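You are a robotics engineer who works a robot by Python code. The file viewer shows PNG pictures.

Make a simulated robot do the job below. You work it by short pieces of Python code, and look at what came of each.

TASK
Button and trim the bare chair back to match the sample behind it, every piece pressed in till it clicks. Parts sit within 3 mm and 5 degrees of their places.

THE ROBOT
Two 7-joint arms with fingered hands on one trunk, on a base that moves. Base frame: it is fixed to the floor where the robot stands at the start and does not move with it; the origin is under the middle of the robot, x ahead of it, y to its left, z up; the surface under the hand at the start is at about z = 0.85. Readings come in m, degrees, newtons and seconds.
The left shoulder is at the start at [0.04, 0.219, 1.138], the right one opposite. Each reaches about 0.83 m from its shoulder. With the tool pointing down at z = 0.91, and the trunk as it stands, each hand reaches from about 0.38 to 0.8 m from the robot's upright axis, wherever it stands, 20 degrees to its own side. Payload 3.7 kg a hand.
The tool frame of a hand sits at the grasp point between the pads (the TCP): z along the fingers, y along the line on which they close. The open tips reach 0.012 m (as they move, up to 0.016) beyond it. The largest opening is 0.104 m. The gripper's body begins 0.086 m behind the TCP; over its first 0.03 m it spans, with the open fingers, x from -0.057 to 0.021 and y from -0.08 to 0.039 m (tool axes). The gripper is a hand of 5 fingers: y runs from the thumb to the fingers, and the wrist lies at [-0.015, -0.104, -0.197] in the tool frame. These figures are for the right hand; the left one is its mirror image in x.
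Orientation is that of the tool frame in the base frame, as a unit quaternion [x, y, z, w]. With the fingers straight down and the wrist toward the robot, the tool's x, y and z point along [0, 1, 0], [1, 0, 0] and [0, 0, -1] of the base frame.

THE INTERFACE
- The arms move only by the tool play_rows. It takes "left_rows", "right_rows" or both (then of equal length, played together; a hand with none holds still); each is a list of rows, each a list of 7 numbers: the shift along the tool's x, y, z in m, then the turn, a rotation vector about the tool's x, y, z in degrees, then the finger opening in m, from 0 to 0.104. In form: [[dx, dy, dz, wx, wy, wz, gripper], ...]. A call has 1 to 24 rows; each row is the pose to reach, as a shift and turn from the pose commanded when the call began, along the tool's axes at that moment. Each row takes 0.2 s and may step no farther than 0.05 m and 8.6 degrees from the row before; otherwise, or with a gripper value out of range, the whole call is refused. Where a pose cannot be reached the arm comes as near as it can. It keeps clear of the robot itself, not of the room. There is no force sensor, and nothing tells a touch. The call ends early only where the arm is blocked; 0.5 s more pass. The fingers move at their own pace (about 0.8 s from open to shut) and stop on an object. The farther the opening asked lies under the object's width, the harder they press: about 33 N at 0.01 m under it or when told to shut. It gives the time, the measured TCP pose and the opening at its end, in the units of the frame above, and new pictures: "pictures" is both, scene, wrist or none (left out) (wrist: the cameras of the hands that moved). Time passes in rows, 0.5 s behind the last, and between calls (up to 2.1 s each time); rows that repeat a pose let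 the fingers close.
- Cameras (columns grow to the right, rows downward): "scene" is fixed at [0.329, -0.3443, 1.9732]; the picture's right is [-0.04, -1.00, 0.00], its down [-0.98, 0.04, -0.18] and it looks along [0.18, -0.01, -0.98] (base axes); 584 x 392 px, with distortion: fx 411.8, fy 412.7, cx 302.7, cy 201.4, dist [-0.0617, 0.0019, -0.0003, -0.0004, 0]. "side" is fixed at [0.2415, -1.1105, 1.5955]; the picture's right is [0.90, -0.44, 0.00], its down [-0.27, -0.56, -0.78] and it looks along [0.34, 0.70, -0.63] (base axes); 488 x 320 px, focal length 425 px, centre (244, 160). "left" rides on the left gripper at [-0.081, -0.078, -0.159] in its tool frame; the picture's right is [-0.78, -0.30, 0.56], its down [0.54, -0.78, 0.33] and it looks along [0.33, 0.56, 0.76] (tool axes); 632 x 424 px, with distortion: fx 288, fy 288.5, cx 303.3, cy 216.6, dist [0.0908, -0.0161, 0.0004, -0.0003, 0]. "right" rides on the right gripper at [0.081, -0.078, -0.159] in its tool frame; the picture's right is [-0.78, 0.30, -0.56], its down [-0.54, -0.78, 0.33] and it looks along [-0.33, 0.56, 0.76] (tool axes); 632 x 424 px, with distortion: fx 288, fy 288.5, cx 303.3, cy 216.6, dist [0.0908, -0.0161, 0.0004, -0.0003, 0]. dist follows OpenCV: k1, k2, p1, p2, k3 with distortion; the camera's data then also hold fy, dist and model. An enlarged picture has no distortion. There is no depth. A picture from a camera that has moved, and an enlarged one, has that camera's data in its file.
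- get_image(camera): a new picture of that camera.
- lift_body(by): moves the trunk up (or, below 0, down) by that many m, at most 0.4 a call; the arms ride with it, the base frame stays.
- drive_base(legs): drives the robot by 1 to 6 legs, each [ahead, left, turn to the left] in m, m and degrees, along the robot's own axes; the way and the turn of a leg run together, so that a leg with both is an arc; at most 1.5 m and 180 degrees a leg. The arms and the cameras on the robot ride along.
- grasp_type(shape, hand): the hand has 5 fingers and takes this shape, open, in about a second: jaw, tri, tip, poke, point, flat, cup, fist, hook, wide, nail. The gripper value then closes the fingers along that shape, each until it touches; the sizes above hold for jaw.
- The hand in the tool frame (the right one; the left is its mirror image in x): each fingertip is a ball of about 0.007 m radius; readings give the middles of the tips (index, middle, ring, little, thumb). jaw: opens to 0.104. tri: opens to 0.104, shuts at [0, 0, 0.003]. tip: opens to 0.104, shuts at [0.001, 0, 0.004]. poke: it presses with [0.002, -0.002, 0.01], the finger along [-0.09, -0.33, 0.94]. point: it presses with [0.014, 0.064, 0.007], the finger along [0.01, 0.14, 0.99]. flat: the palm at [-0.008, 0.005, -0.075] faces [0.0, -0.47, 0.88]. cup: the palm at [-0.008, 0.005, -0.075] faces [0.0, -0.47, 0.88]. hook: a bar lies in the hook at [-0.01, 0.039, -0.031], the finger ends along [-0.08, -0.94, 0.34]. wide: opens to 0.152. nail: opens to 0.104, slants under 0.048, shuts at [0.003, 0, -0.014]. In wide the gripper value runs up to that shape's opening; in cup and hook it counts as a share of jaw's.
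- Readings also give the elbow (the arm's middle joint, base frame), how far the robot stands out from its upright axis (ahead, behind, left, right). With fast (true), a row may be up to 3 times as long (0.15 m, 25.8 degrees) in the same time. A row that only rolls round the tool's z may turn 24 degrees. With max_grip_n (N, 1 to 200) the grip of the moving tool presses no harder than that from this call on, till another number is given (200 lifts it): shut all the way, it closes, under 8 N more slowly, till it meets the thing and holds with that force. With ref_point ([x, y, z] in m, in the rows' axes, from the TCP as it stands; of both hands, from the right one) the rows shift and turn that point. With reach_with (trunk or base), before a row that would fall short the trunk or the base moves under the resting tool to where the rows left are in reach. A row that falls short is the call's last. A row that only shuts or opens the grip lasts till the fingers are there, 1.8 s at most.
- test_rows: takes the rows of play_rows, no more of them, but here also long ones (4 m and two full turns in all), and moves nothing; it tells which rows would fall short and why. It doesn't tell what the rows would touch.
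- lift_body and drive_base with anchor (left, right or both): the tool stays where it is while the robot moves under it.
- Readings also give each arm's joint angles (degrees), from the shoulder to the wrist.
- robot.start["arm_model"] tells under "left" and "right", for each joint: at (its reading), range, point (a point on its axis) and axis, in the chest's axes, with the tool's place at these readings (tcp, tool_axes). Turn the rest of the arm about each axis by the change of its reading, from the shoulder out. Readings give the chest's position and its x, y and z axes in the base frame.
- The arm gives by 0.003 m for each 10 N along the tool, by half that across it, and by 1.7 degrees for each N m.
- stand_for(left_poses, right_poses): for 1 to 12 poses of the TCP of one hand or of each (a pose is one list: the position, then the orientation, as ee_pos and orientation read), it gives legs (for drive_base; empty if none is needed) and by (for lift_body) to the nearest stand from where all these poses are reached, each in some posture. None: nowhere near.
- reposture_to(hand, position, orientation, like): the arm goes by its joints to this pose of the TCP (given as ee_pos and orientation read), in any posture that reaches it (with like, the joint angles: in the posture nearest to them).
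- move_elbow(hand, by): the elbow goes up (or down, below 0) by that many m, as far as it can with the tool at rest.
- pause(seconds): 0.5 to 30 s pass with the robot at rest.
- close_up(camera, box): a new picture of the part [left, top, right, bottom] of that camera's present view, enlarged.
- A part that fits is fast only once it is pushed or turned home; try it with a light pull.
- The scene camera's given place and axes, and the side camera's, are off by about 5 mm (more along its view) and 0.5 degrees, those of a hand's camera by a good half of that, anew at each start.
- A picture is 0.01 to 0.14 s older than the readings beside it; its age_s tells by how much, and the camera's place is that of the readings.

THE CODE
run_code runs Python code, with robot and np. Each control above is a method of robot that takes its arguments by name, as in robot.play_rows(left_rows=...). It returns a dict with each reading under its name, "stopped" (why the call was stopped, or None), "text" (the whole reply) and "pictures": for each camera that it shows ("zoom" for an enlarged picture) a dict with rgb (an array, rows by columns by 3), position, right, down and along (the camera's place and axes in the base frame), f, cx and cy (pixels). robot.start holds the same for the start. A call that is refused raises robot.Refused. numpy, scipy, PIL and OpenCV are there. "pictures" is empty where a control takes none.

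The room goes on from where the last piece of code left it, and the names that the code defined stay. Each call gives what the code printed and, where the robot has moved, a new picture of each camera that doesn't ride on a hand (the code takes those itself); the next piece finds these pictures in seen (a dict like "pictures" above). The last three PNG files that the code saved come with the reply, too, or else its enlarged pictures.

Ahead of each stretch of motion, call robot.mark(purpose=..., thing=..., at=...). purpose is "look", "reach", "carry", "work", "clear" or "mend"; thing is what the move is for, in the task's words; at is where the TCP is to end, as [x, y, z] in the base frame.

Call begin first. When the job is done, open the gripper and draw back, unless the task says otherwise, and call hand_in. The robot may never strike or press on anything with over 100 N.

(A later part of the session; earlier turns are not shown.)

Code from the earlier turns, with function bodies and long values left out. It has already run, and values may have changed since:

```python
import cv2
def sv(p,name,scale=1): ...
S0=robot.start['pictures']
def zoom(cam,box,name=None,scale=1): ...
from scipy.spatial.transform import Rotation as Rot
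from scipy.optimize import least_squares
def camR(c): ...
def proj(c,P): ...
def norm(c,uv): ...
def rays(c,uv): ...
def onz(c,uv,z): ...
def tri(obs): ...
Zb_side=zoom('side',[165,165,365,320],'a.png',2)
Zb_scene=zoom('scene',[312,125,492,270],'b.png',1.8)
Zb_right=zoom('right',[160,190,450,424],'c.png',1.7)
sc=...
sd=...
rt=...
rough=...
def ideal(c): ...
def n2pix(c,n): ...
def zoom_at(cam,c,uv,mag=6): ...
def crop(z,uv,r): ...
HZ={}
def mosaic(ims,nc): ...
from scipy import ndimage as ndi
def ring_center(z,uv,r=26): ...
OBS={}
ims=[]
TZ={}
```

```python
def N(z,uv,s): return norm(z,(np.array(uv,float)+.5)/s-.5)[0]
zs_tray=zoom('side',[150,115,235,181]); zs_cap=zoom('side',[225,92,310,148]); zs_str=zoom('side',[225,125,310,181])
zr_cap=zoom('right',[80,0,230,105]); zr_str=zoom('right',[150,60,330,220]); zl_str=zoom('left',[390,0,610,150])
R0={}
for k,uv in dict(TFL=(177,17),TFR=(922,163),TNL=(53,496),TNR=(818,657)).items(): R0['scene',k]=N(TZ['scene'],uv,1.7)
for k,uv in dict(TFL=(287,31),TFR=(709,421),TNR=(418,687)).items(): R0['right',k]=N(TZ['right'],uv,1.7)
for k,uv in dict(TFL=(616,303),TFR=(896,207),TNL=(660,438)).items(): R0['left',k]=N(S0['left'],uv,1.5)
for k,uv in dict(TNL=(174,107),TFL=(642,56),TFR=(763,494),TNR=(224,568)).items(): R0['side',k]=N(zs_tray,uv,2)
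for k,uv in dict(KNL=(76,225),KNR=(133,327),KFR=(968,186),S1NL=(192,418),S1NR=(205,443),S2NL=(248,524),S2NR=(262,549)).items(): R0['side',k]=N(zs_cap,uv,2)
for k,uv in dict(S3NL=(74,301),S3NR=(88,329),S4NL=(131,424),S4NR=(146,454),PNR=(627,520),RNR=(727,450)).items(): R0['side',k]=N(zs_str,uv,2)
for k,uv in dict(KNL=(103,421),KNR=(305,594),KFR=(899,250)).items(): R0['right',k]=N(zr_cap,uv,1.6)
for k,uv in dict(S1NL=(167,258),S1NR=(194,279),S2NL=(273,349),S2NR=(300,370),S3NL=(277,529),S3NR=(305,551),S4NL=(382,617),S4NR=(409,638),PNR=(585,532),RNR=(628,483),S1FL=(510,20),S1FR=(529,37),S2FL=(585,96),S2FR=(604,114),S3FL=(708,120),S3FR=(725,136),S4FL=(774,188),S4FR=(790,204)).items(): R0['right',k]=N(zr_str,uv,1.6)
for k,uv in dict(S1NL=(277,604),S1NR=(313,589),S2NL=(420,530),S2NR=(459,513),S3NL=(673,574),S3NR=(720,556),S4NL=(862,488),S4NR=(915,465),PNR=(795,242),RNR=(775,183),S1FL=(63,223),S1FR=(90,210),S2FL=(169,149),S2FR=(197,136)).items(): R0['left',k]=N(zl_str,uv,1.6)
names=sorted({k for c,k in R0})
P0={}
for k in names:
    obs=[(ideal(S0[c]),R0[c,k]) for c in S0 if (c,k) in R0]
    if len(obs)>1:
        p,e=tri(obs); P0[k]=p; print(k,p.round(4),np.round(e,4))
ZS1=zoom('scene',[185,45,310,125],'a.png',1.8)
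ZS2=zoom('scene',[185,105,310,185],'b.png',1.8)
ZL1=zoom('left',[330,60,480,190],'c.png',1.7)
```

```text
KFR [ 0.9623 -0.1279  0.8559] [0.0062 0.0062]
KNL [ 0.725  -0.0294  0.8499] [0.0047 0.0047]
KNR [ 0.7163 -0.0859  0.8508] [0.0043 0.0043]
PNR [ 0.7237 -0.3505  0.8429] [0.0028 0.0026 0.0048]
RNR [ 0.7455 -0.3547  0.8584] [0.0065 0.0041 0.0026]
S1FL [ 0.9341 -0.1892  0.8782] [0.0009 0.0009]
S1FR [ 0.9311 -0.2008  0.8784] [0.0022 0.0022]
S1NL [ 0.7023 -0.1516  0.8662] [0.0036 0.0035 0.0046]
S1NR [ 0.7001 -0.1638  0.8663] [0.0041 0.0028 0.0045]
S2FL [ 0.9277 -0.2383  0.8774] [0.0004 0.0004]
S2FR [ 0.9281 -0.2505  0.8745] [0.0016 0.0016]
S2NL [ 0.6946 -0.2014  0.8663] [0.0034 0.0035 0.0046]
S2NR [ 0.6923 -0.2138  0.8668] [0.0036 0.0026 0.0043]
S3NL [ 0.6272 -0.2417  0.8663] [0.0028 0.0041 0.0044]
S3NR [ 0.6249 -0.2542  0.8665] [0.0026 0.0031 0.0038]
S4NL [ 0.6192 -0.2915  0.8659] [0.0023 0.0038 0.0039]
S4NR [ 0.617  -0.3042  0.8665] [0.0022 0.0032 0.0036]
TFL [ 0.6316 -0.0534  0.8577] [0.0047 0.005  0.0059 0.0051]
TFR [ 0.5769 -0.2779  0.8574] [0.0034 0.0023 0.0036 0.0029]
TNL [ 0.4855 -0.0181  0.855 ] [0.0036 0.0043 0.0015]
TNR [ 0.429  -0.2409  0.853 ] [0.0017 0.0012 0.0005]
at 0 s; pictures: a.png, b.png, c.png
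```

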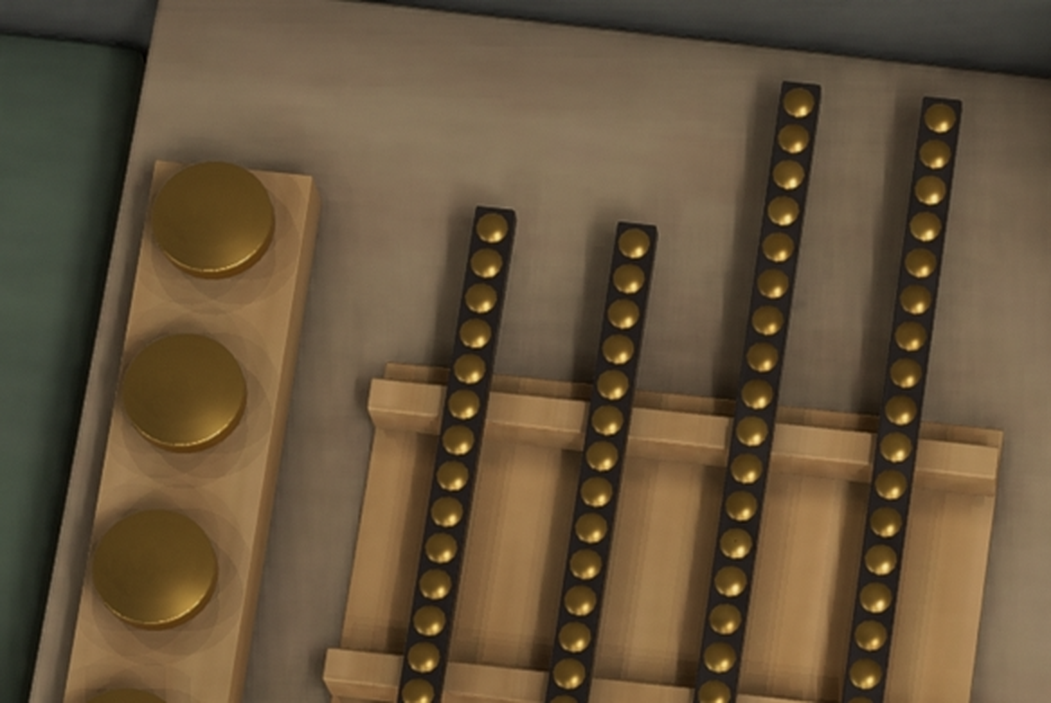

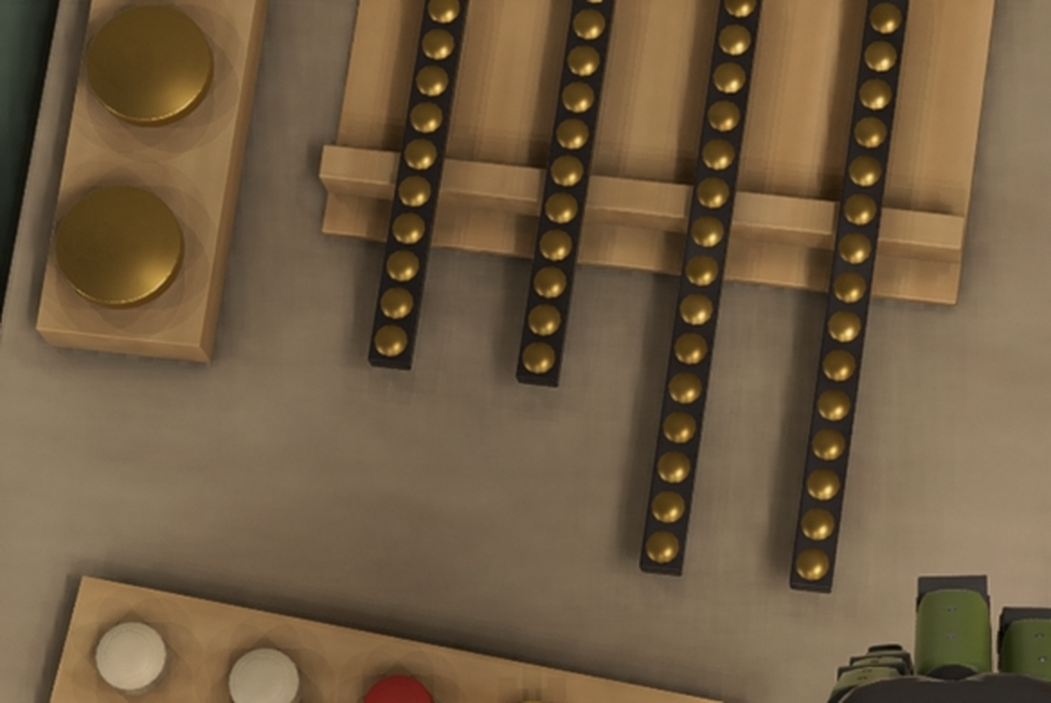

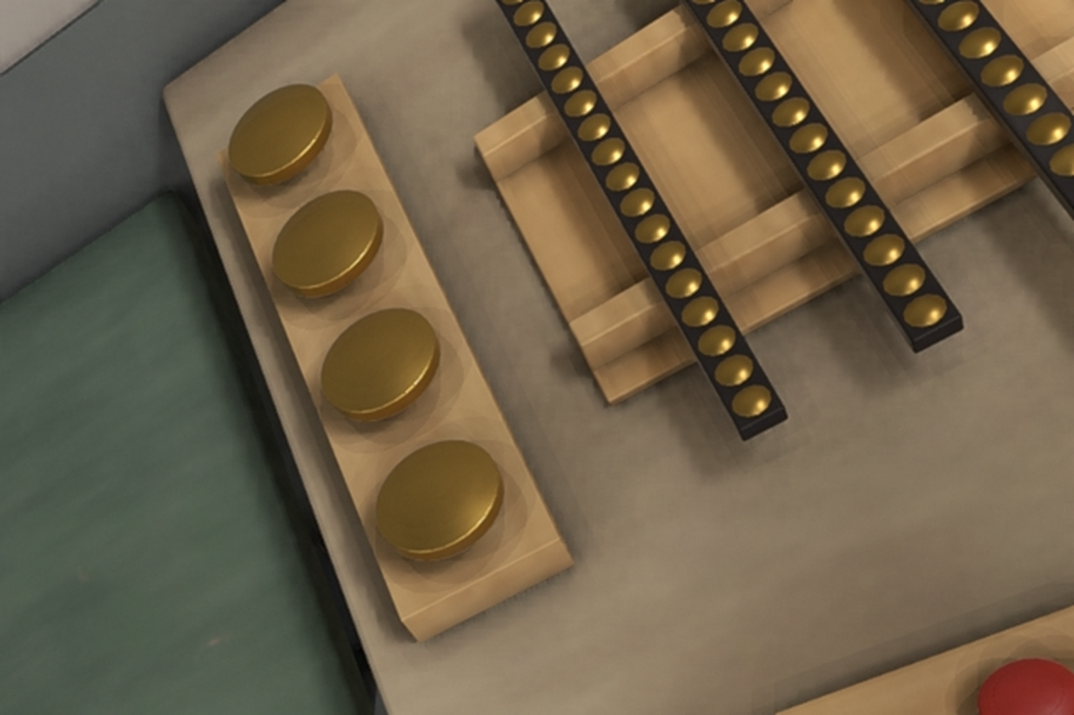

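```python
for k,uv in dict(S1FL=(476,206),S1FR=(515,209),S2FL=(618,222),S2FR=(657,226),S3FL=(782,81),S3FR=(821,85),S4FL=(923,97),S4FR=(962,100),KFL=(156,160),KFR=(313,177)).items(): R0['scene',k]=N(ZS1,uv,1.8)
for k,uv in dict(S1NL=(369,359),S1NR=(410,363),S2NL=(516,376),S2NR=(558,380),S3NL=(640,567),S3NR=(682,570),S4NL=(790,585),S4NR=(831,588),KNL=(37,329),KNR=(202,346),PNR=(955,303),RNR=(963,246)).items(): R0['scene',k]=N(ZS2,uv,1.8)
for k,uv in dict(KNL=(401,620),KNR=(560,538),KFR=(336,73)).items(): R0['left',k]=N(ZL1,uv,1.7)
ALL=dict(OBS); ALL.update(R0)
cams=['scene','side','right','left']
def adj(c,d):
    R=Rot.from_rotvec(d[3:6]).as_matrix()@camR(c); o=dict(c); o['position']=c['position']+d[:3]; o['right'],o['down'],o['along']=R.T; return o
def nproj(c,P):
    q=(np.atleast_2d(P)-c['position'])@camR(c); return q[:,:2]/q[:,2:]
pn=[k for k in sorted({k for c,k in ALL}) if sum((c,k) in ALL for c in cams)>1]
X0=np.array([tri([(ideal(S0[c]),ALL[c,k]) for c in cams if (c,k) in ALL])[0] for k in pn])
hole_names=list(sc)
def res(x,verbose=False):
    D=x[:24].reshape(4,6); X=x[24:-3].reshape(-1,3); zb,zs,zt=x[-3:]; r=[]
    for i,c in enumerate(cams):
        cc=adj(S0[c],D[i]); s=1 if i<2 else .6
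        r+=list(D[i,:3]/(.004*s))+list(D[i,3:]/np.radians(.4*s))
        for j,k in enumerate(pn):
            if (c,k) in ALL:
                e=(nproj(cc,X[j])[0]-ALL[c,k]); sg=(.00015 if k in hole_names else .0004)*(1 if i<2 else 1.7)
                r+=list(e/sg)
                if verbose and np.linalg.norm(e/sg)>2: print(c,k,(e/sg).round(1))
    for j,k in enumerate(pn):
        if k in hole_names: r.append((X[j,2]-zb)/.0002)
        if k[0]=='S': r.append((X[j,2]-zs)/.0003)
        if k[0]=='T': r.append((X[j,2]-zt)/.0002)
    return np.array(r)
sol=least_squares(res,np.r_[np.zeros(24),X0.ravel(),.875,.866,.855],loss='soft_l1',x_scale=.001)
res(sol.x,True)
D=sol.x[:24].reshape(4,6); print((D[:,:3]*1000).round(1),np.degrees(D[:,3:]).round(2),sol.x[-3:],sol.cost)
XP=dict(zip(pn,sol.x[24:-3].reshape(-1,3)))
for k,v in XP.items(): print(k,v.round(4))
CA={c:adj(S0[c],D[i]) for i,c in enumerate(cams)}
```

```text
scene RNR [ 0.3 -5.2]
scene S1FL [ 2.4 -0.2]
scene S1NR [-2.9  1.9]
scene S2NR [-3.   1.4]
scene S3NR [-3.7  0.9]
scene S4NR [-2.9  0.7]
scene TFL [ 2.1 -1. ]
scene TNR [-2.7 -2.4]
side RNR [-14.6   0.4]
right RNR [-6.3 15.7]
right S1NL [ 1.1 -3.2]
right S4NL [ 1.9 -0.9]
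left RNR [ -0.7 -11.9]
left S1FL [0.2 2.4]
left S1FR [-1.3 -2.1]
left S2FL [0.4 5.2]
left S3NL [1.1 3.6]
left S4NL [1.  1.7]
left TFL [-0.1  4.6]
left TFR [-0.7 -4.7]
[[ 0.8 -5.5  3.3]
 [-0.5  4.8 -0.8]
 [ 3.1 -1.8 -3.6]
 [-3.8  1.9  1.7]] [[ 0.16 -0.11 -0.05]
 [ 0.25 -0.33  0.02]
 [-0.07  0.08  0.12]
 [-0.07 -0.19 -0.15]] [0.88882869 0.87470645 0.86600515] 128.3522926605825
B11 [ 0.6419 -0.5134  0.8889]
B12 [ 0.623  -0.6318  0.8888]
B13 [ 0.604  -0.7502  0.8888]
B21 [ 0.5881 -0.5654  0.8888]
B22 [ 0.569  -0.6839  0.8889]
B31 [ 0.5532 -0.4992  0.8888]
B32 [ 0.5341 -0.6176  0.8888]
B33 [ 0.5151 -0.7359  0.8888]
B41 [ 0.4993 -0.5513  0.8888]
B42 [ 0.4802 -0.6696  0.8888]
B51 [ 0.4643 -0.4851  0.8888]
B52 [ 0.4453 -0.6032  0.8888]
CFL [ 0.6983 -0.4466  0.8888]
CNL [ 0.4319 -0.404   0.8888]
FL [ 0.6864 -0.5205  0.8888]
FR [ 0.6484 -0.7573  0.8888]
KFR [ 0.9554 -0.1303  0.8658]
KNL [ 0.7176 -0.0385  0.8653]
KNR [ 0.7091 -0.0936  0.8659]
LF [ 0.6539 -0.4395  0.8888]
LN [ 0.4762 -0.4111  0.8888]
NL [ 0.42   -0.4779  0.8888]
PNR [ 0.7198 -0.3487  0.8516]
RNR [ 0.736  -0.3524  0.8693]
S1FL [ 0.9371 -0.1903  0.8748]
S1FR [ 0.9352 -0.2025  0.8747]
S1NL [ 0.6989 -0.1523  0.8747]
S1NR [ 0.6966 -0.1646  0.8747]
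S2FL [ 0.9293 -0.2393  0.8748]
S2FR [ 0.9273 -0.2517  0.8746]
S2NL [ 0.6911 -0.2015  0.8747]
S2NR [ 0.6891 -0.2139  0.8748]
S3FL [ 0.9803 -0.2974  0.8747]
S3FR [ 0.9786 -0.3101  0.8747]
S3NL [ 0.6243 -0.2412  0.8747]
S3NR [ 0.6223 -0.2537  0.8747]
S4FL [ 0.9724 -0.3468  0.8747]
S4FR [ 0.9709 -0.3597  0.8747]
S4NL [ 0.6165 -0.2904  0.8746]
S4NR [ 0.6145 -0.3031  0.8748]
TFL [ 0.6302 -0.0558  0.866 ]
TFR [ 0.5759 -0.2782  0.866 ]
TNL [ 0.4854 -0.02    0.866 ]
TNR [ 0.4307 -0.2434  0.866 ]
at 0 s; pictures: none, as the robot has not moved
```

```python
z=zoom('side',[305,50,488,320],'a.png',2.2)
z=zoom('side',[350,50,432,105],'b.png',2)
z=zoom('side',[365,225,447,320],'c.png',2)
```

```text
at 0 s; pictures: a.png, b.png, c.png
```

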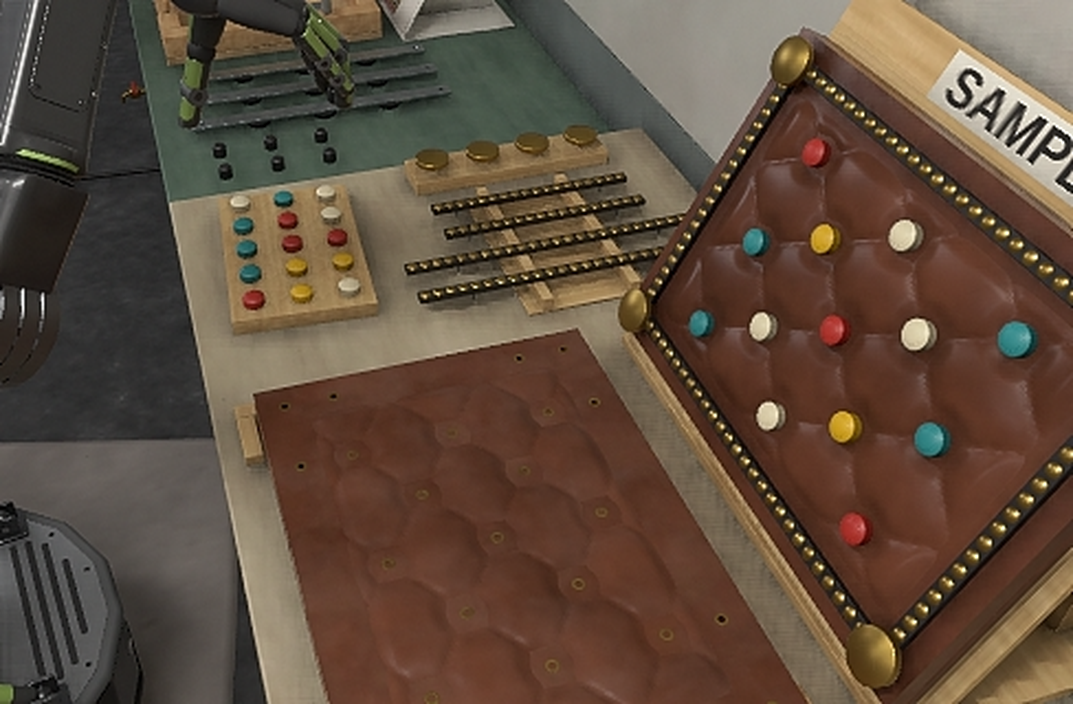

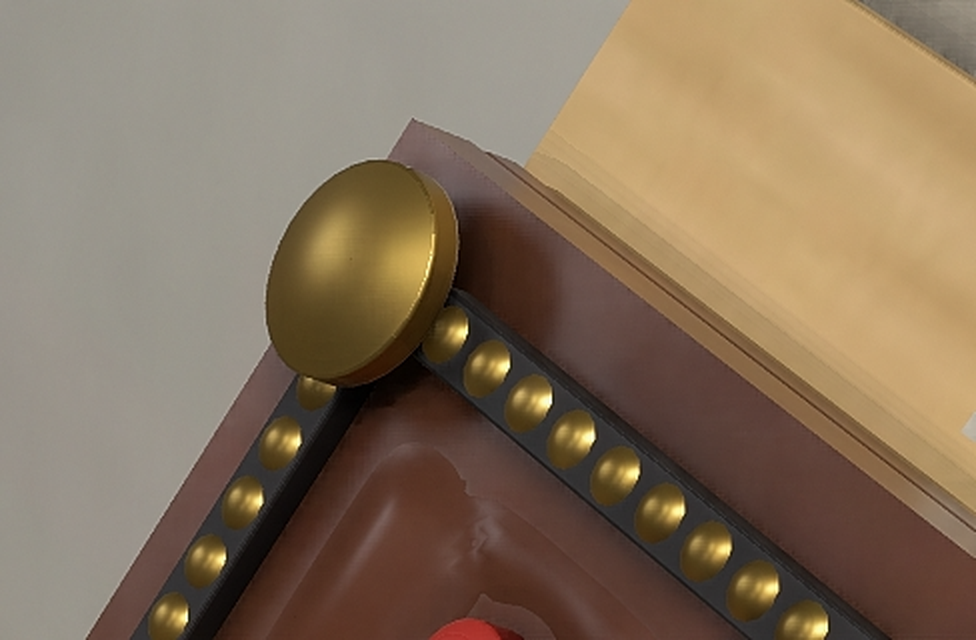

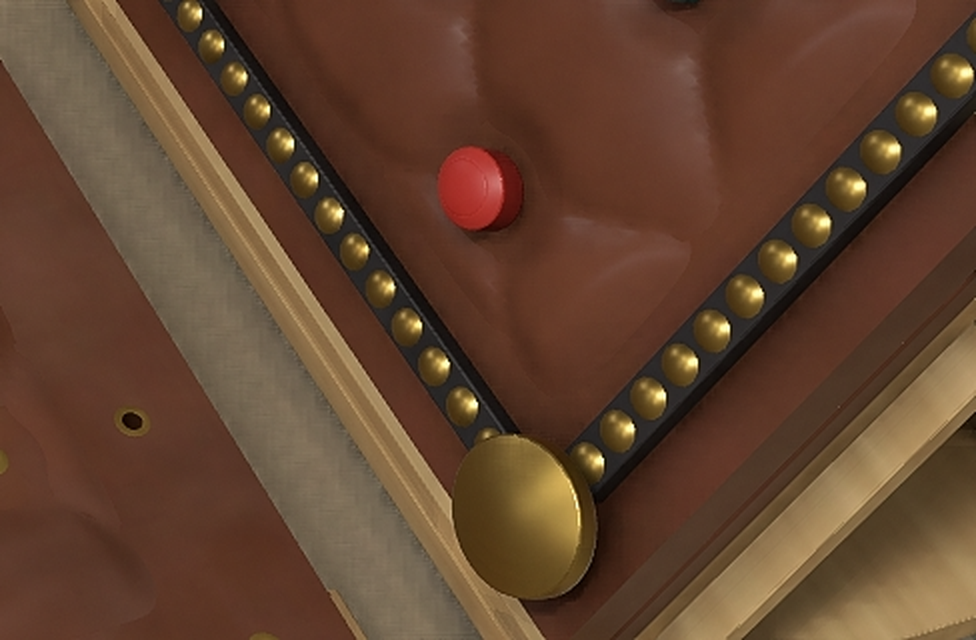

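```python
def adjz(z,cam): # zoom with corrected pose
    return adj(z,D[cams.index(cam)])
tray_cols=[['W','W','R','Y','W'],['T','R','R','Y','Y'],['W','T','T','T','R']]
tp=[[(230,103),(377,132),(526,163),(672,192),(820,220)],[(190,265),(338,295),(487,325),(634,354),(783,384)],[(147,428),(298,459),(447,489),(597,519),(747,550)]]
TB={}
for i in range(3):
    for j in range(5):
        TB[i,j]=onz(ideal(CA['scene']),N(TZ['scene'],tp[i][j],1.7),.873)[0]
def colscore(im,col):
    im=im.astype(float); s=im.sum(2)+30; r,g,b=im[...,0]/s,im[...,1]/s,im[...,2]/s
    if col=='R': return (r-g-.19)/.1
    if col=='T': return (b-r-.02)/.1
    if col=='Y': return (g-b-.20)/.06
    if col=='W': return (b-.235)/.04
def blob(z,uv,col,r):
    im=crop(z,uv,r); s=ndi.gaussian_filter(colscore(im,col),1)
    lab,n=ndi.label(s>0)
    l=lab[r,r]
    if l==0: return None,im
    m=ndi.binary_fill_holes(lab==l)
    cs,_=cv2.findContours(m.astype(np.uint8),cv2.RETR_EXTERNAL,cv2.CHAIN_APPROX_NONE)
    c=cs[0][:,0,:].astype(float)
    im=im.copy(); cv2.drawContours(im,cs,0,(0,255,0),1)
    return c-r+uv,im
BZ={}; ims=[]
for cam in cams:
    for (i,j),p in TB.items():
        col=tray_cols[i][j]
        if col not in 'RT': continue
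        uv=proj(CA[cam],p)[0]; H,W=S0[cam]['rgb'].shape[:2]
        if not(18<uv[0]<W-18 and 10<uv[1]<H-10): continue
        z=adjz(zoom_at(cam,S0[cam],uv,6 if cam in('scene','side') else 5),cam); uv=proj(z,p)[0]
        r=int(.018*z['f']/((p-z['position'])@z['along']))
        c,im=blob(z,uv,col,r); ims.append(cv2.resize(im,(120,120)))
        if c is not None: BZ[cam,i,j]=(z,c)
sv(mosaic(ims,8),'a.png')
def rev_pts(c,prof,n=48,R=None):
    a=np.linspace(0,2*np.pi,n,endpoint=False); P=[]
    for r,h in prof: P.append(np.c_[r*np.cos(a),r*np.sin(a),np.full(n,h)])
    P=np.vstack(P)
    if R is not None: P=P@R.T
    return P+c
ang=np.linspace(0,2*np.pi,36,endpoint=False); NN=np.c_[np.cos(ang),np.sin(ang)]
def supp(uv): return (uv@NN.T).max(0)
def bprof(r,h,d): return [(r,0),(r,h)]+[(r*t,h+d*np.sqrt(1-t*t)) for t in (.95,.85,.7,.5,.25,0)]
keys=sorted({k[1:] for k in BZ})
def resb(x):
    r,z0,h,d=x[:4]; out=[]
    for (cam,i,j),(z,c) in BZ.items():
        k=keys.index((i,j)); p=np.r_[x[4+2*k:6+2*k],z0]
        sc_=((p-z['position'])@z['along'])/z['f']
        out+=list((supp(proj(z,rev_pts(p,bprof(r,h,d))))-supp(c)-.5)*sc_/.0002)
    return np.array(out)
s=least_squares(resb,np.r_[.01,.866,.007,.002,np.array([TB[k][:2] for k in keys]).ravel()],loss='soft_l1',x_scale=.001)
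print(s.x[:4],np.std(s.fun)); print(dict(zip(keys,s.x[4:].reshape(-1,2).round(4).tolist())))
print({k:TB[k].round(4).tolist() for k in TB})
```

```text
[0.0113741  0.86672599 0.00703686 0.00513968] 2.0483098762649035
{(0, 2): [0.5792, -0.1609], (1, 0): [0.5518, -0.0611], (1, 1): [0.5412, -0.1054], (1, 2): [0.5307, -0.1491], (2, 1): [0.4926, -0.0933], (2, 2): [0.482, -0.1372], (2, 3): [0.4715, -0.1811], (2, 4): [0.4609, -0.2252]}
{(0, 0): [0.6008, -0.0729, 0.873], (0, 1): [0.5902, -0.1168, 0.873], (0, 2): [0.5791, -0.1612, 0.873], (0, 3): [0.5687, -0.2045, 0.873], (0, 4): [0.5586, -0.2484, 0.873], (1, 0): [0.5519, -0.0615, 0.873], (1, 1): [0.5412, -0.1054, 0.873], (1, 2): [0.5306, -0.1494, 0.873], (1, 3): [0.5203, -0.1927, 0.873], (1, 4): [0.5097, -0.2365, 0.873], (2, 0): [0.5035, -0.0494, 0.873], (2, 1): [0.4927, -0.0938, 0.873], (2, 2): [0.4822, -0.1375, 0.873], (2, 3): [0.4717, -0.1814, 0.873], (2, 4): [0.461, -0.2251, 0.873]}
at 0 s; pictures: a.png
```

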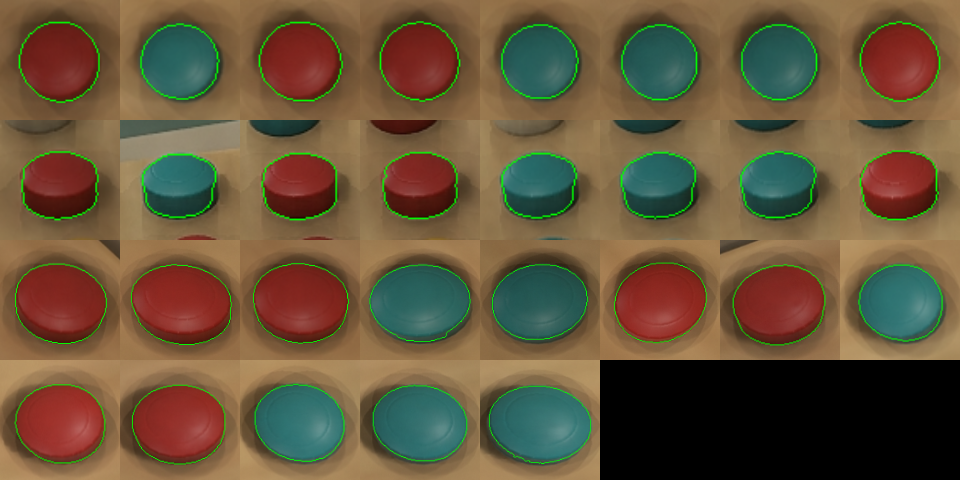

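```python
z=zoom('side',[135,45,220,105],'a.png',2)
z=zoom('right',[235,300,345,395],'b.png',1.5)
z=zoom('right',[295,150,400,240],'c.png',1.5)
def Rdown(yaw,tilt=0):
    # yaw: direction of tool y (thumb->fingers) in the floor plane, degrees from base x
    R=np.array([[0,1,0],[1,0,0],[0,0,-1.]])
    return Rot.from_euler('z',yaw,degrees=True).as_matrix()@R@Rot.from_euler('x',tilt,degrees=True).as_matrix()
def pose(p,R): return [float(a) for a in p]+[float(a) for a in Rot.from_matrix(R).as_quat()]
# board model
UV={'CFL':(.135,.195),'CFR':(.135,-.195),'CNL':(-.135,.195),'CNR':(-.135,-.195),'FL':(.135,.12),'FR':(.135,-.12),'NL':(-.135,.12),'NR':(-.135,-.12),'LF':(.09,.195),'LN':(-.09,.195),'RF':(.09,-.195),'RN':(-.09,-.195)}
for i,u in zip((1,2,3,4,5),(.09,.045,0,-.045,-.09)):
    for j,v in enumerate((.12,0,-.12) if i%2 else (.06,-.06)): UV['B%d%d'%(i,j+1)]=(u,v)
def bpt(B,uv):
    c,s=np.cos(B[3]),np.sin(B[3]); return np.array([B[0]+c*uv[0]-s*uv[1],B[1]+s*uv[0]+c*uv[1],B[2]])
ks=[k for k in UV if k in XP]
s=least_squares(lambda B:np.concatenate([bpt(B,UV[k])-XP[k] for k in ks]),[.53,-.62,.889,-.15]); BRD=s.x; print(BRD,np.degrees(BRD[3]),np.abs(s.fun).max())
for k in ['CFR','CNR','RF','RN','NR','B53']: print(k,(onz(ideal(CA['scene']),OBS['scene',k],BRD[2])[0]-bpt(BRD,UV[k])).round(4))
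ps=[pose(bpt(BRD,UV[k])+[0,0,.02],Rdown(-9)) for k in ['B11','B13','B51','B53']]+[pose(TB[k],Rdown(-13.5)) for k in [(0,0),(2,0),(0,4),(2,4)]]
r=robot.stand_for(right_poses=ps); print(r['text'])
for nm,uv in dict(edgeL=(168,244),edgeR=(583,290),backL=(203,42),backR=(583,84)).items(): print(nm,onz(CA['scene'],uv,.85).round(3))
print('base front',onz(CA['scene'],(222,298),.25).round(3),onz(CA['scene'],(160,370),.25).round(3),onz(CA['scene'],(285,370),.25).round(3))
```

```text
[ 0.53415291 -0.61763205  0.88882871 -0.15904235] -9.112455364593389 0.0002582566323876545
CFR [-0.      0.0005  0.    ]
CNR [0.0001 0.0001 0.    ]
RF [-0.      0.0004  0.    ]
RN [0.0002 0.     0.    ]
NR [ 0.     -0.0001  0.    ]
B53 [0. 0. 0.]
legs: [[0.075, -0.15, 0.0]]
by: 0.0
edgeL [[0.433 0.02  0.85 ]]
edgeR [[ 0.261 -1.119  0.85 ]]
backL [[ 1.04  -0.069  0.85 ]]
backR [[ 0.868 -1.221  0.85 ]]
base front [[ 0.258 -0.01   0.25 ]] [[-0.02   0.244  0.25 ]] [[-0.034 -0.261  0.25 ]]
at 0 s; pictures: scene, side, a.png, b.png, c.png
```

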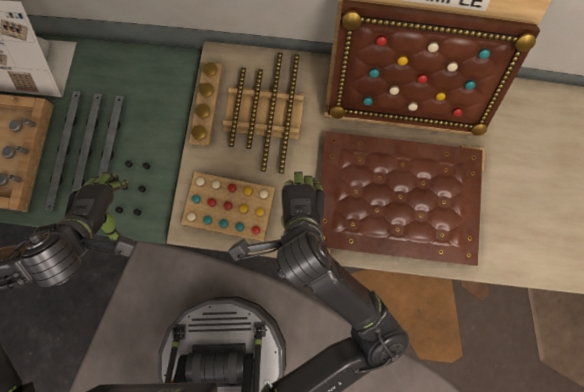

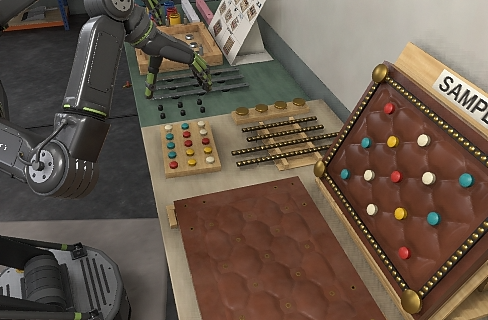

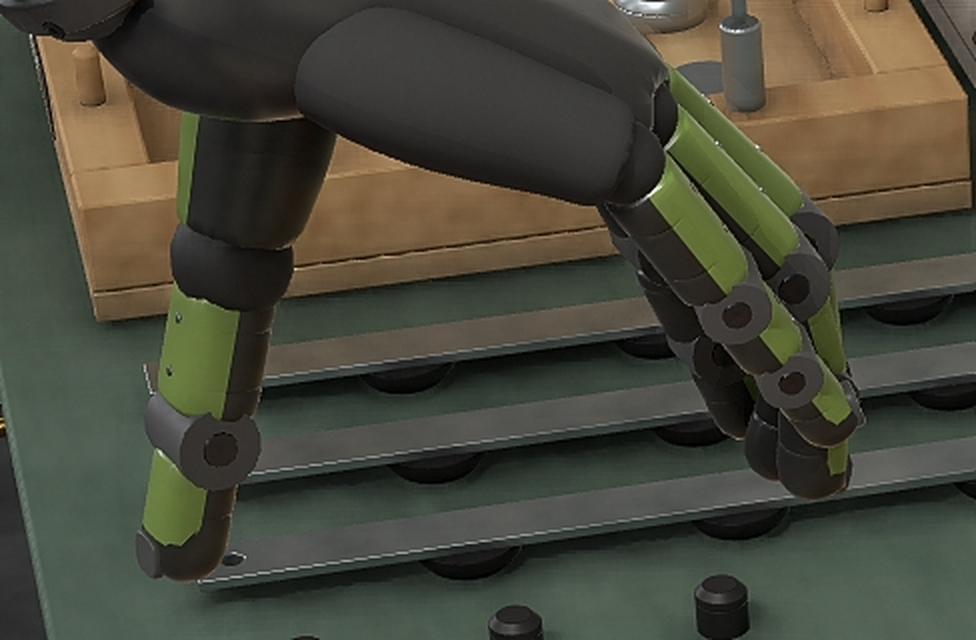

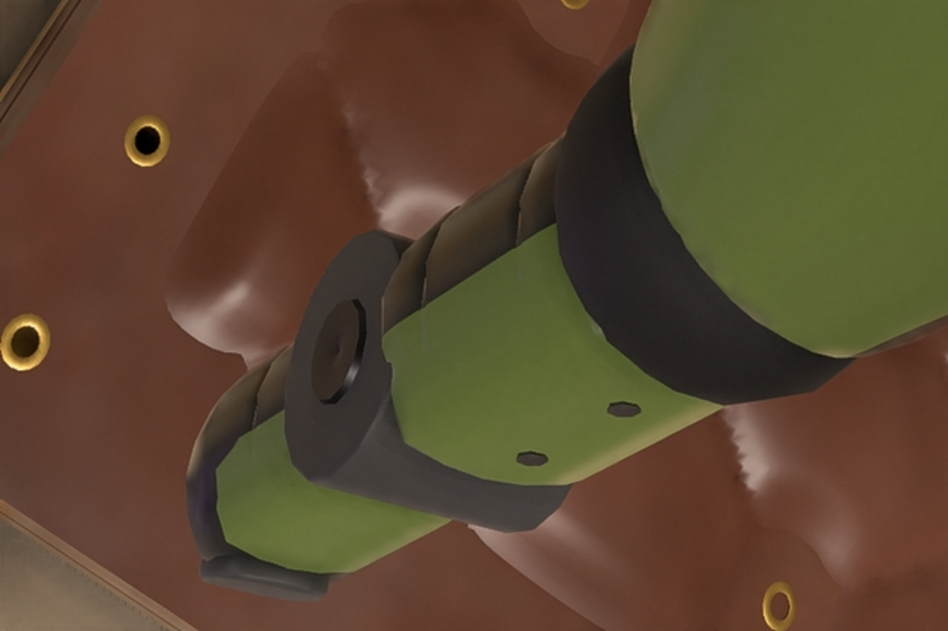

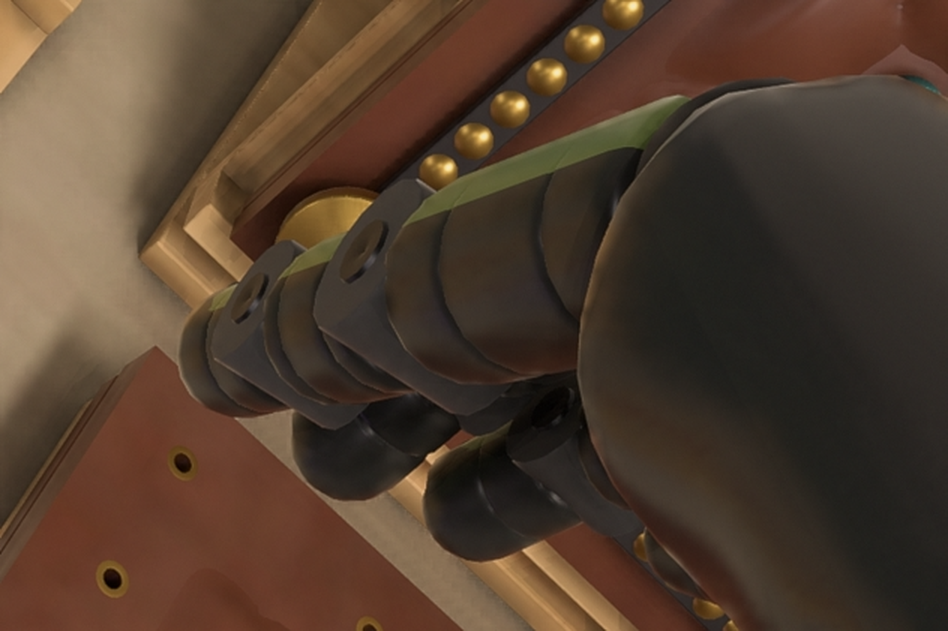

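```python
zS=adjz(zoom('scene',[320,0,550,150]),'scene'); zD=adjz(zoom('side',[305,50,488,320]),'side')
SM={}
for nm,a,b in [('TL',(77,66),(790,60)),('BL',(42,293),(633,308)),('BR',(393,335),(870,654)),('red11',(151,117),(814,152)),('red32',(252,211),(832,329)),('red53',(339,292),(853,529))]:
    p,e=tri([(zS,a),(zD,(np.array(b)+.5)/2.2-.5)]); SM[nm]=p; print(nm,p.round(4),np.round(e,4))
n=np.cross(SM['BR']-SM['BL'],SM['TL']-SM['BL']); n/=np.linalg.norm(n); print('normal',n); SN=n
def to_board(p):
    c,s=np.cos(BRD[3]),np.sin(BRD[3]); d=np.asarray(p)-BRD[:3]; return np.stack([c*d[...,0]+s*d[...,1],-s*d[...,0]+c*d[...,1],d[...,2]],-1)
for k in SM: print(k,to_board(SM[k]).round(3))
# caps
capz=[]
for i,(a,b) in enumerate([((ZS2,(119,244),1.8),(198,212)),((ZS2,(149,63),1.8),(420,175)),((ZS1,(183,390),1.8),(636,139)),((ZS1,(212,216),1.8),(848,103))]):
    p,e=tri([(ideal(CA['scene']),N(*a)),(ideal(CA['side']),N(zs_cap,b,2))]); print('cap',i,p.round(4),np.round(e,4)); capz.append(p)
AM=robot.start['arm_model']
def fk(q,side='right'):
    m=AM[side]; R=np.eye(3); t=np.zeros(3); pts=[]; axs=[]
    for i in range(7):
        a=np.array(m['axis'][i]); a=a/np.linalg.norm(a); p=np.array(m['point'][i])
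        pts.append(R@p+t); axs.append(R@a)
        Ri=Rot.from_rotvec(a*np.radians(q[i]-m['at'][i])).as_matrix()
        t=R@(p-Ri@p)+t; R=R@Ri
    u,s_,vt=np.linalg.svd(np.array(m['tool_axes']).T)
    return R@np.array(m['tcp'])+t,R@(u@vt),np.array(pts),np.array(axs)
def ik(p,R,base,q0,side='right',cz=1.1404,w=.0003,it=60):
    Rb=Rot.from_euler('z',base[2],degrees=True).as_matrix(); pc=Rb.T@(np.array(p)-[base[0],base[1],cz]); Rc=Rb.T@R
    rg=np.array(AM[side]['range']); lo,hi=rg[:,0]+3,rg[:,1]-3; q=np.clip(np.array(q0,float),lo,hi)
    for k in range(it):
        pp,RR,pts,axs=fk(q,side)
        e=np.r_[pc-pp,.2*Rot.from_matrix(Rc@RR.T).as_rotvec()]
        if np.linalg.norm(e)<2e-5: break
        J=np.vstack([np.cross(axs,pp-pts).T,.2*axs.T])
        for rep in range(2):
            dq=np.degrees(J.T@np.linalg.solve(J@J.T+w*np.eye(6),e))
            bad=((q>=hi)&(dq>0))|((q<=lo)&(dq<0))
            if not bad.any(): break
            J[:,bad]=0
        q=np.clip(q+dq*min(1,15/(np.abs(dq).max()+1e-9)),lo,hi)
    return q,np.linalg.norm(e),Rb@pts[3]+[base[0],base[1],cz]
q0=np.array(AM['right']['at'])
for base in [(0.03,-0.2,0),(0.06,-0.25,0),(0.03,-0.25,10),(0.03,-0.25,-9)]:
    print(base)
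    for nm,p in [(k,bpt(BRD,UV[k])) for k in ['B11','B13','B51','B53']]+[(k,TB[k]) for k in [(0,0),(2,0),(0,4),(2,4)]]:
        q,e,el=ik(p+[0,0,.02],Rdown(-10),base,q0); print('  ',nm,q.round(0),round(e,4),el.round(2))
```

```text
TL [ 0.8799 -0.4739  1.167 ] [0.0014 0.0014]
BL [ 0.7672 -0.4562  0.9239] [0.0015 0.0015]
BR [ 0.7043 -0.841   0.9233] [0.0011 0.0011]
red11 [ 0.8543 -0.5466  1.1238] [0.0011 0.0011]
red32 [ 0.797  -0.659   1.0431] [0.0011 0.0011]
red53 [ 0.7415 -0.7714  0.96  ] [0.0014 0.0014]
normal [-0.89359024  0.14552006  0.42464149]
TL [0.319 0.197 0.278]
BL [0.205 0.196 0.035]
BR [ 0.203 -0.194  0.034]
red11 [0.305 0.121 0.235]
red32 [0.266 0.001 0.154]
red53 [ 0.229 -0.119  0.071]
cap 0 [ 0.7405 -0.0697  0.8808] [0.0001 0.0001]
cap 1 [ 0.8046 -0.0794  0.881 ] [0.0001 0.0001]
cap 2 [ 0.8689 -0.0888  0.8811] [0. 0.]
cap 3 [ 0.933  -0.0986  0.8817] [0. 0.]
(0.03, -0.2, 0)
   B11 [  63.   47.  -55.   84. -133.   74. -140.] 0.0 [ 0.28 -0.64  1.05]
   B13 [  97.   67. -108.   64.  -90.   44. -169.] 0.0058 [ 0.21 -0.7   1.15]
   B51 [  51.   69.  -53.  129. -133.   82. -115.] 0.0 [ 0.18 -0.71  1.07]
   B53 [  48.  102.  -61.  107. -101.   40. -155.] 0.0 [ 0.04 -0.73  1.18]
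   (0, 0) [  75.  -12.  -76.   58. -147.   87. -104.] 0.0 [ 0.36 -0.33  1.07]
   (2, 0) [  73.  -11.  -81.   78. -146.  101.  -90.] 0.0 [ 0.36 -0.34  1.05]
   (0, 4) [  67.   21.  -71.   99. -146.   96. -104.] 0.0 [ 0.35 -0.51  1.03]
   (2, 4) [  66.   20.  -76.  117. -146.  109.  -89.] 0.0 [ 0.35 -0.51  1.02]
(0.06, -0.25, 0)
   B11 [  63.   46.  -57.   95. -136.   80. -130.] 0.0 [ 0.31 -0.68  1.04]
   B13 [  54.   70.  -47.   81. -114.   61. -161.] 0.0 [ 0.21 -0.76  1.08]
   B51 [  53.   62.  -56.  137. -137.   92. -106.] 0.0 [ 0.23 -0.74  1.05]
   B53 [  48.  107.  -64.  121. -111.   40. -140.] 0.0 [ 0.05 -0.78  1.2 ]
   (0, 0) [  77.  -20.  -81.   53. -144.   87.  -99.] 0.0 [ 0.38 -0.34  1.08]
   (2, 0) [  81.  -20.  -90.   71. -136.   97.  -81.] 0.0006 [ 0.39 -0.34  1.09]
   (0, 4) [  69.   14.  -74.  100. -147.  101.  -97.] 0.0 [ 0.39 -0.53  1.03]
   (2, 4) [  72.   11.  -84.  116. -141.  111.  -78.] 0.0 [ 0.4  -0.51  1.05]
(0.03, -0.25, 10)
   B11 [  58.   58.  -53.   96. -134.   78. -128.] 0.0 [ 0.31 -0.69  1.05]
   B13 [  50.   84.  -51.   81. -106.   53. -160.] 0.0 [ 0.21 -0.76  1.12]
   B51 [  49.   77.  -53.  138. -135.   86. -102.] 0.0 [ 0.23 -0.75  1.09]
   B53 [  56.  118.  -77.  120. -109.   36. -141.] 0.0 [ 0.05 -0.76  1.21]
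   (0, 0) [  75.   -8.  -75.   58. -148.   91. -100.] 0.0 [ 0.39 -0.34  1.06]
   (2, 0) [  73.   -9.  -79.   75. -147.  104.  -86.] 0.0 [ 0.39 -0.34  1.05]
   (0, 4) [  66.   25.  -70.  103. -147.  102.  -97.] 0.0 [ 0.39 -0.53  1.03]
   (2, 4) [  72.   22.  -81.  118. -140.  111.  -76.] 0.0 [ 0.41 -0.51  1.05]
(0.03, -0.25, -9)
   B11 [  69.   28.  -61.   76. -137.   75. -138.] 0.0 [ 0.28 -0.64  1.05]
   B13 [  69.   48.  -58.   62. -116.   62. -169.] 0.0 [ 0.21 -0.73  1.07]
   B51 [  60.   46.  -61.  123. -139.   91. -115.] 0.0 [ 0.2  -0.72  1.03]
   B53 [  47.   82.  -49.  110. -115.   58. -147.] 0.0 [ 0.04 -0.79  1.11]
   (0, 0) [  85.  -20.  -95.   53. -130.   71.  -95.] 0.0516 [ 0.33 -0.39  1.07]
   (2, 0) [  74.  -20.  -83.   70. -144.   92.  -89.] 0.0516 [ 0.34 -0.39  1.11]
   (0, 4) [  71.    2.  -76.   84. -146.   92. -105.] 0.0 [ 0.33 -0.51  1.04]
   (2, 4) [  70.    2.  -81.  103. -146.  105.  -90.] 0.0 [ 0.33 -0.51  1.03]
at 0 s; pictures: 119_zoom.png, 120_zoom.png
```

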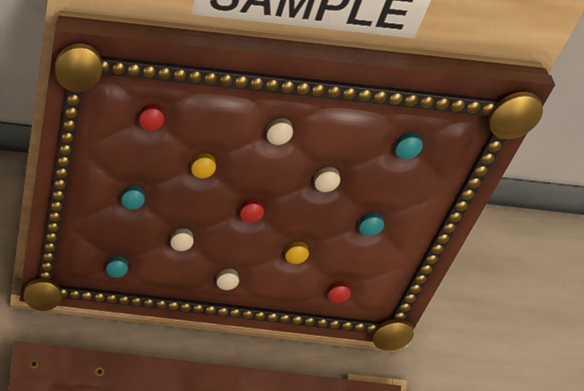

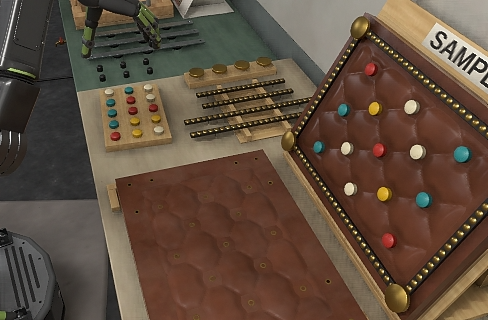

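```python
import time
rg=np.array(AM['right']['range'])
def margin(q): return np.min(np.minimum(q-rg[:,0],rg[:,1]-q))
def best_ik(p,R,base,cz=1.1404,seeds=None):
    best=None
    for s_ in seeds or ([87,61,-40,105,-105,107,-146],[60,40,-60,90,-135,80,-120],[60,70,-70,80,-110,50,-100],[70,60,-60,70,-90,60,-60]):
        q,e,el=ik(p,R,base,s_,cz=cz)
        sc_=margin(q)-1e4*max(0,e-.0005)
        if best is None or sc_>best[0]: best=(sc_,q,e,el)
    return best
for base in [(0.04,-0.24,10),(0.06,-0.24,8),(0.06,-0.27,15)]:
  for yaw in (-13,5,28):
    out=[]
    for nm,p in [(k,bpt(BRD,UV[k])) for k in ['B11','B13','B51','B53']]+[(k,TB[k]) for k in [(0,0),(2,0),(0,4),(2,4)]]:
        b=best_ik(p+[0,0,.02],Rdown(yaw),base); out.append(round(b[0]))
    print(base,yaw,out)
q,e,el=ik(bpt(BRD,UV['B13'])+[0,0,.02],Rdown(5),(0.06,-0.24,8),q0); print(q.round(0),el)
q,e,el=ik(bpt(BRD,UV['B13'])+[0,0,.02],Rdown(28),(0.06,-0.24,8),q0); print(q.round(0),el)
```

```text
(0.04, -0.24, 10) -13 [36, 17, 4, 23, 18, 15, 20, 6]
(0.04, -0.24, 10) 5 [31, -432, 6, -101, 24, 22, 29, 17]
(0.04, -0.24, 10) 28 [-84, -842, 12, 8, 31, 29, 34, 17]
(0.06, -0.24, 8) -13 [35, 18, -42, 21, 16, 13, 18, 4]
(0.06, -0.24, 8) 5 [33, -235, 3, -101, 22, 19, 28, 15]
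(0.06, -0.24, 8) 28 [-49, -785, 9, 7, 29, 26, 32, 15]
(0.06, -0.27, 15) -13 [34, 28, -232, 15, 20, 14, 15, 4]
(0.06, -0.27, 15) 5 [37, -128, -188, 9, 26, 22, 25, 11]
(0.06, -0.27, 15) 28 [5, 10, 3, 8, 33, 29, 29, 14]
[ 137.   86. -144.   87.  -96.   43. -169.] [ 0.20381277 -0.75821335  1.14866285]
[ -18.  110.  -12.   92.  -99.   14. -169.] [ 0.25643592 -0.70002624  1.28588039]
at 0 s; pictures: none, as the robot has not moved
```

```python
rng=np.random.default_rng(0)
def ik_opt(p,R,base,seed,cz=1.1404,side='right'):
    # IK that also centres the joints
    Rb=Rot.from_euler('z',base[2],degrees=True).as_matrix(); pc=Rb.T@(np.array(p)-[base[0],base[1],cz]); Rc=Rb.T@R
    rg=np.array(AM[side]['range']); mid=rg.mean(1); hw=(rg[:,1]-rg[:,0])/2
    def f(q):
        pp,RR,pts,axs=fk(q,side); return np.r_[(pp-pc)*1000,200*Rot.from_matrix(RR@Rc.T).as_rotvec(),1.0*((q-mid)/hw)**3]
    def jac(q):
        pp,RR,pts,axs=fk(q,side); return np.vstack([np.radians(np.vstack([1000*np.cross(axs,pp-pts).T,200*axs.T])),np.diag(3*((q-mid)/hw)**2/hw)])
    s=least_squares(f,np.clip(seed,rg[:,0]+2,rg[:,1]-2),jac,bounds=(rg[:,0]+1,rg[:,1]-1),max_nfev=40)
    return s.x,np.linalg.norm(s.fun[:6]),Rb@fk(s.x,side)[2][3]+[base[0],base[1],cz]
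def sols(p,R,base,n=8,cz=1.1404,side='right'):
    out=[]; rg=np.array(AM[side]['range'])
    for i in range(n):
        sd_=np.r_[rng.uniform(40,100),rng.uniform(10,80),rng.uniform(-90,-30),rng.uniform(50,110),rng.uniform(rg[4:,0],rg[4:,1])]
        q,e,el=ik_opt(p,R,base,sd_,cz,side)
        if e<1 and not any(np.abs(q-o[0]).max()<25 for o in out): out.append((q,el))
    return out
SC={i:np.mean([XP['S%d%s'%(i,k)] for k in ('FL','FR','NL','NR')],0) for i in (1,2,3,4)}
print(SC)
t=time.time()
for nm,p,yaw,base in [('S1',SC[1],81,(.1,-.2,25)),('S1',SC[1],-99,(.14,0.1,0)),('S1',SC[1],-99,(.14,-0.1,30)),('S4',SC[4],81,(.1,-.25,25)),('L',bpt(BRD,(0,.195)),81,(.06,-.25,10)),('R',bpt(BRD,(0,-.195)),81,(.0,-.5,0)),('R',bpt(BRD,(0,-.195)),-99,(.03,-.4,0)),('L',bpt(BRD,(0,.195)),-99,(.06,-.2,0)),('F',bpt(BRD,(.135,0)),-9,(.06,-.25,10)),('N',bpt(BRD,(-.135,0)),-9,(.0,-.25,0))]:
    print(nm,yaw,base)
    for q,el in sols(p+[0,0,.02],Rdown(yaw),base): print('    ',q.round(0),round(margin(q)),el.round(2))
print(time.time()-t)
```

```text
{1: array([ 0.81696313, -0.17743136,  0.87471881]), 2: array([ 0.80918885, -0.22663027,  0.87473072]), 3: array([ 0.80141055, -0.27560532,  0.87469475]), 4: array([ 0.79355494, -0.3250316 ,  0.87468116])}
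S1 81 (0.1, -0.2, 25)
     [ 82.  30. -79.  30. -67.  69. 117.] 28 [ 0.54 -0.39  1.11]
S1 -99 (0.14, 0.1, 0)
S1 -99 (0.14, -0.1, 30)
     [  94.   31. -114.   48.   86. -107.  142.] 8 [ 0.6  -0.26  1.15]
     [  96.   30. -118.   47.  -91.  105.  -38.] 10 [ 0.6  -0.25  1.16]
     [  72.   -9.   54.   48.  -92. -104.   91.] 11 [ 0.53 -0.09  1.05]
S4 81 (0.1, -0.25, 25)
     [ 81.  49. -81.  51. -64.  68. 118.] 47 [ 0.52 -0.54  1.11]
     [  59.   35.  -19.   51. -111.   90.  119.] 25 [ 0.51 -0.49  1.02]
     [ 70.  46. -55.  51.  98. -76. -59.] 39 [ 0.52 -0.53  1.07]
L 81 (0.06, -0.25, 10)
     [ 64.  63. -62.  97. 104. -69. -45.] 46 [ 0.33 -0.7   1.08]
     [ 66.  64. -64.  97. -74.  67. 135.] 37 [ 0.33 -0.7   1.08]
R 81 (0.0, -0.5, 0)
     [ 72.  58. -68.  76. 113. -79. -67.] 36 [ 0.21 -0.98  1.09]
     [ 80.  59. -81.  76. -61.  74. 110.] 41 [ 0.22 -0.98  1.11]
R -99 (0.03, -0.4, 0)
     [ 106.   53. -119.   94. -106.  101.  -43.] 14 [ 0.27 -0.86  1.19]
     [ 102.   54. -114.   94.   72. -103.  137.] 12 [ 0.27 -0.86  1.17]
     [  48.  -12.   31.   94.  -71. -104.   45.] 11 [ 0.31 -0.56  0.94]
L -99 (0.06, -0.2, 0)
     [ 103.   25. -116.   84.   88. -104.  154.] 11 [ 0.39 -0.53  1.2 ]
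     [ 107.   22. -124.   84.  -86.   99.  -26.] 16 [ 0.39 -0.52  1.22]
F -9 (0.06, -0.25, 10)
     [ 39.  64. -25.  89.  51. -73.  29.] 42 [ 0.29 -0.72  1.04]
     [ 62.  73. -61.  89.  61. -62.  37.] 53 [ 0.29 -0.73  1.1 ]
N -9 (0.0, -0.25, 0)
     [ 44.  87. -51. 131.  53. -66.  60.] 13 [ 0.07 -0.78  1.12]
     [  11.   36.   13.  131.   34. -105.   21.] 10 [ 0.1  -0.66  0.89]
     [-21. 123.  -4. 131.  47. -37.  91.] 13 [ 0.12 -0.73  1.29]
     [  54.   87.  -60.  131. -127.   66. -119.] 13 [ 0.07 -0.78  1.13]
1.3321032524108887
at 0 s; pictures: none, as the robot has not moved
```

```python
qf=np.array([62,60,-61,89,61,-62,37.])
for base in [(0.0,-0.25,0),(0.02,-0.24,5),(0.02,-0.27,8),(0.04,-0.24,0),(0,-0.28,10)]:
  for yaw in (-13,5,28):
    out=[]
    for nm,p in [(k,bpt(BRD,UV[k])) for k in ['B11','B13','B51','B53']]+[(k,TB[k]) for k in [(0,0),(2,0),(0,4),(2,4)]]:
        q,e,el=ik_opt(p+[0,0,.02],Rdown(yaw),base,qf); out.append(round(margin(q)) if e<1 else -round(e))
    print(base,yaw,out)
for nm,p in [(k,bpt(BRD,UV[k])) for k in ['B11','B13','B51','B53']]+[(k,TB[k]) for k in [(0,0),(2,0),(0,4),(2,4)]]:
    q,e,el=ik_opt(p+[0,0,.02],Rdown(28),(0.02,-0.27,8),qf); print(nm,q.round(0),round(e,1),el.round(2))
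```

```text
(0.0, -0.25, 0) -13 [45, 55, 20, 32, -17, -4, 34, 27]
(0.0, -0.25, 0) 5 [52, 54, 21, 38, 1, 7, 40, 33]
(0.0, -0.25, 0) 28 [53, 33, 27, 48, 8, 14, 45, 35]
(0.02, -0.24, 5) -13 [42, 54, 12, 28, 8, 9, 30, 24]
(0.02, -0.24, 5) 5 [52, 52, 14, 34, 15, 15, 37, 27]
(0.02, -0.24, 5) 28 [54, 44, 19, 44, 22, 23, 44, 25]
(0.02, -0.27, 8) -13 [39, 51, 10, 22, 5, 7, 29, 24]
(0.02, -0.27, 8) 5 [50, 49, 10, 28, 13, 13, 36, 28]
(0.02, -0.27, 8) 28 [55, 47, 15, 37, 20, 21, 44, 26]
(0.04, -0.24, 0) -13 [43, 55, 12, 27, 2, 3, 30, 26]
(0.04, -0.24, 0) 5 [51, 54, 13, 33, 9, 10, 37, 27]
(0.04, -0.24, 0) 28 [54, 44, 19, 43, 16, 17, 44, 25]
(0, -0.28, 10) -13 [40, 52, 12, 23, 3, 6, 30, 24]
(0, -0.28, 10) 5 [50, 50, 13, 29, 12, 14, 39, 30]
(0, -0.28, 10) 28 [55, 46, 18, 38, 19, 21, 47, 30]
B11 [ 67.  57. -62.  84.  75. -60.   4.] 0.0 [ 0.3  -0.71  1.08]
B13 [ 50.  69. -35.  61.  92. -68. -39.] 0.0 [ 0.23 -0.75  1.07]
B51 [ 52.  79. -56. 129.  64. -59.  32.] 0.0 [ 0.2  -0.78  1.1 ]
B53 [ 72. 108. -84. 107. 111. -45. -31.] 0.0 [ 0.05 -0.79  1.17]
(0, 0) [ 89.  -3. -99.  59.  66. -56.  52.] 0.1 [ 0.39 -0.4   1.13]
(2, 0) [ 82.  -2. -89.  79.  49. -73.  66.] 0.0 [ 0.39 -0.4   1.09]
(0, 4) [ 77.  31. -81. 100.  51. -69.  52.] 0.0 [ 0.38 -0.59  1.08]
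(2, 4) [ 82.  30. -91. 118.  47. -76.  73.] 0.0 [ 0.39 -0.58  1.1 ]
at 0 s; pictures: none, as the robot has not moved
```

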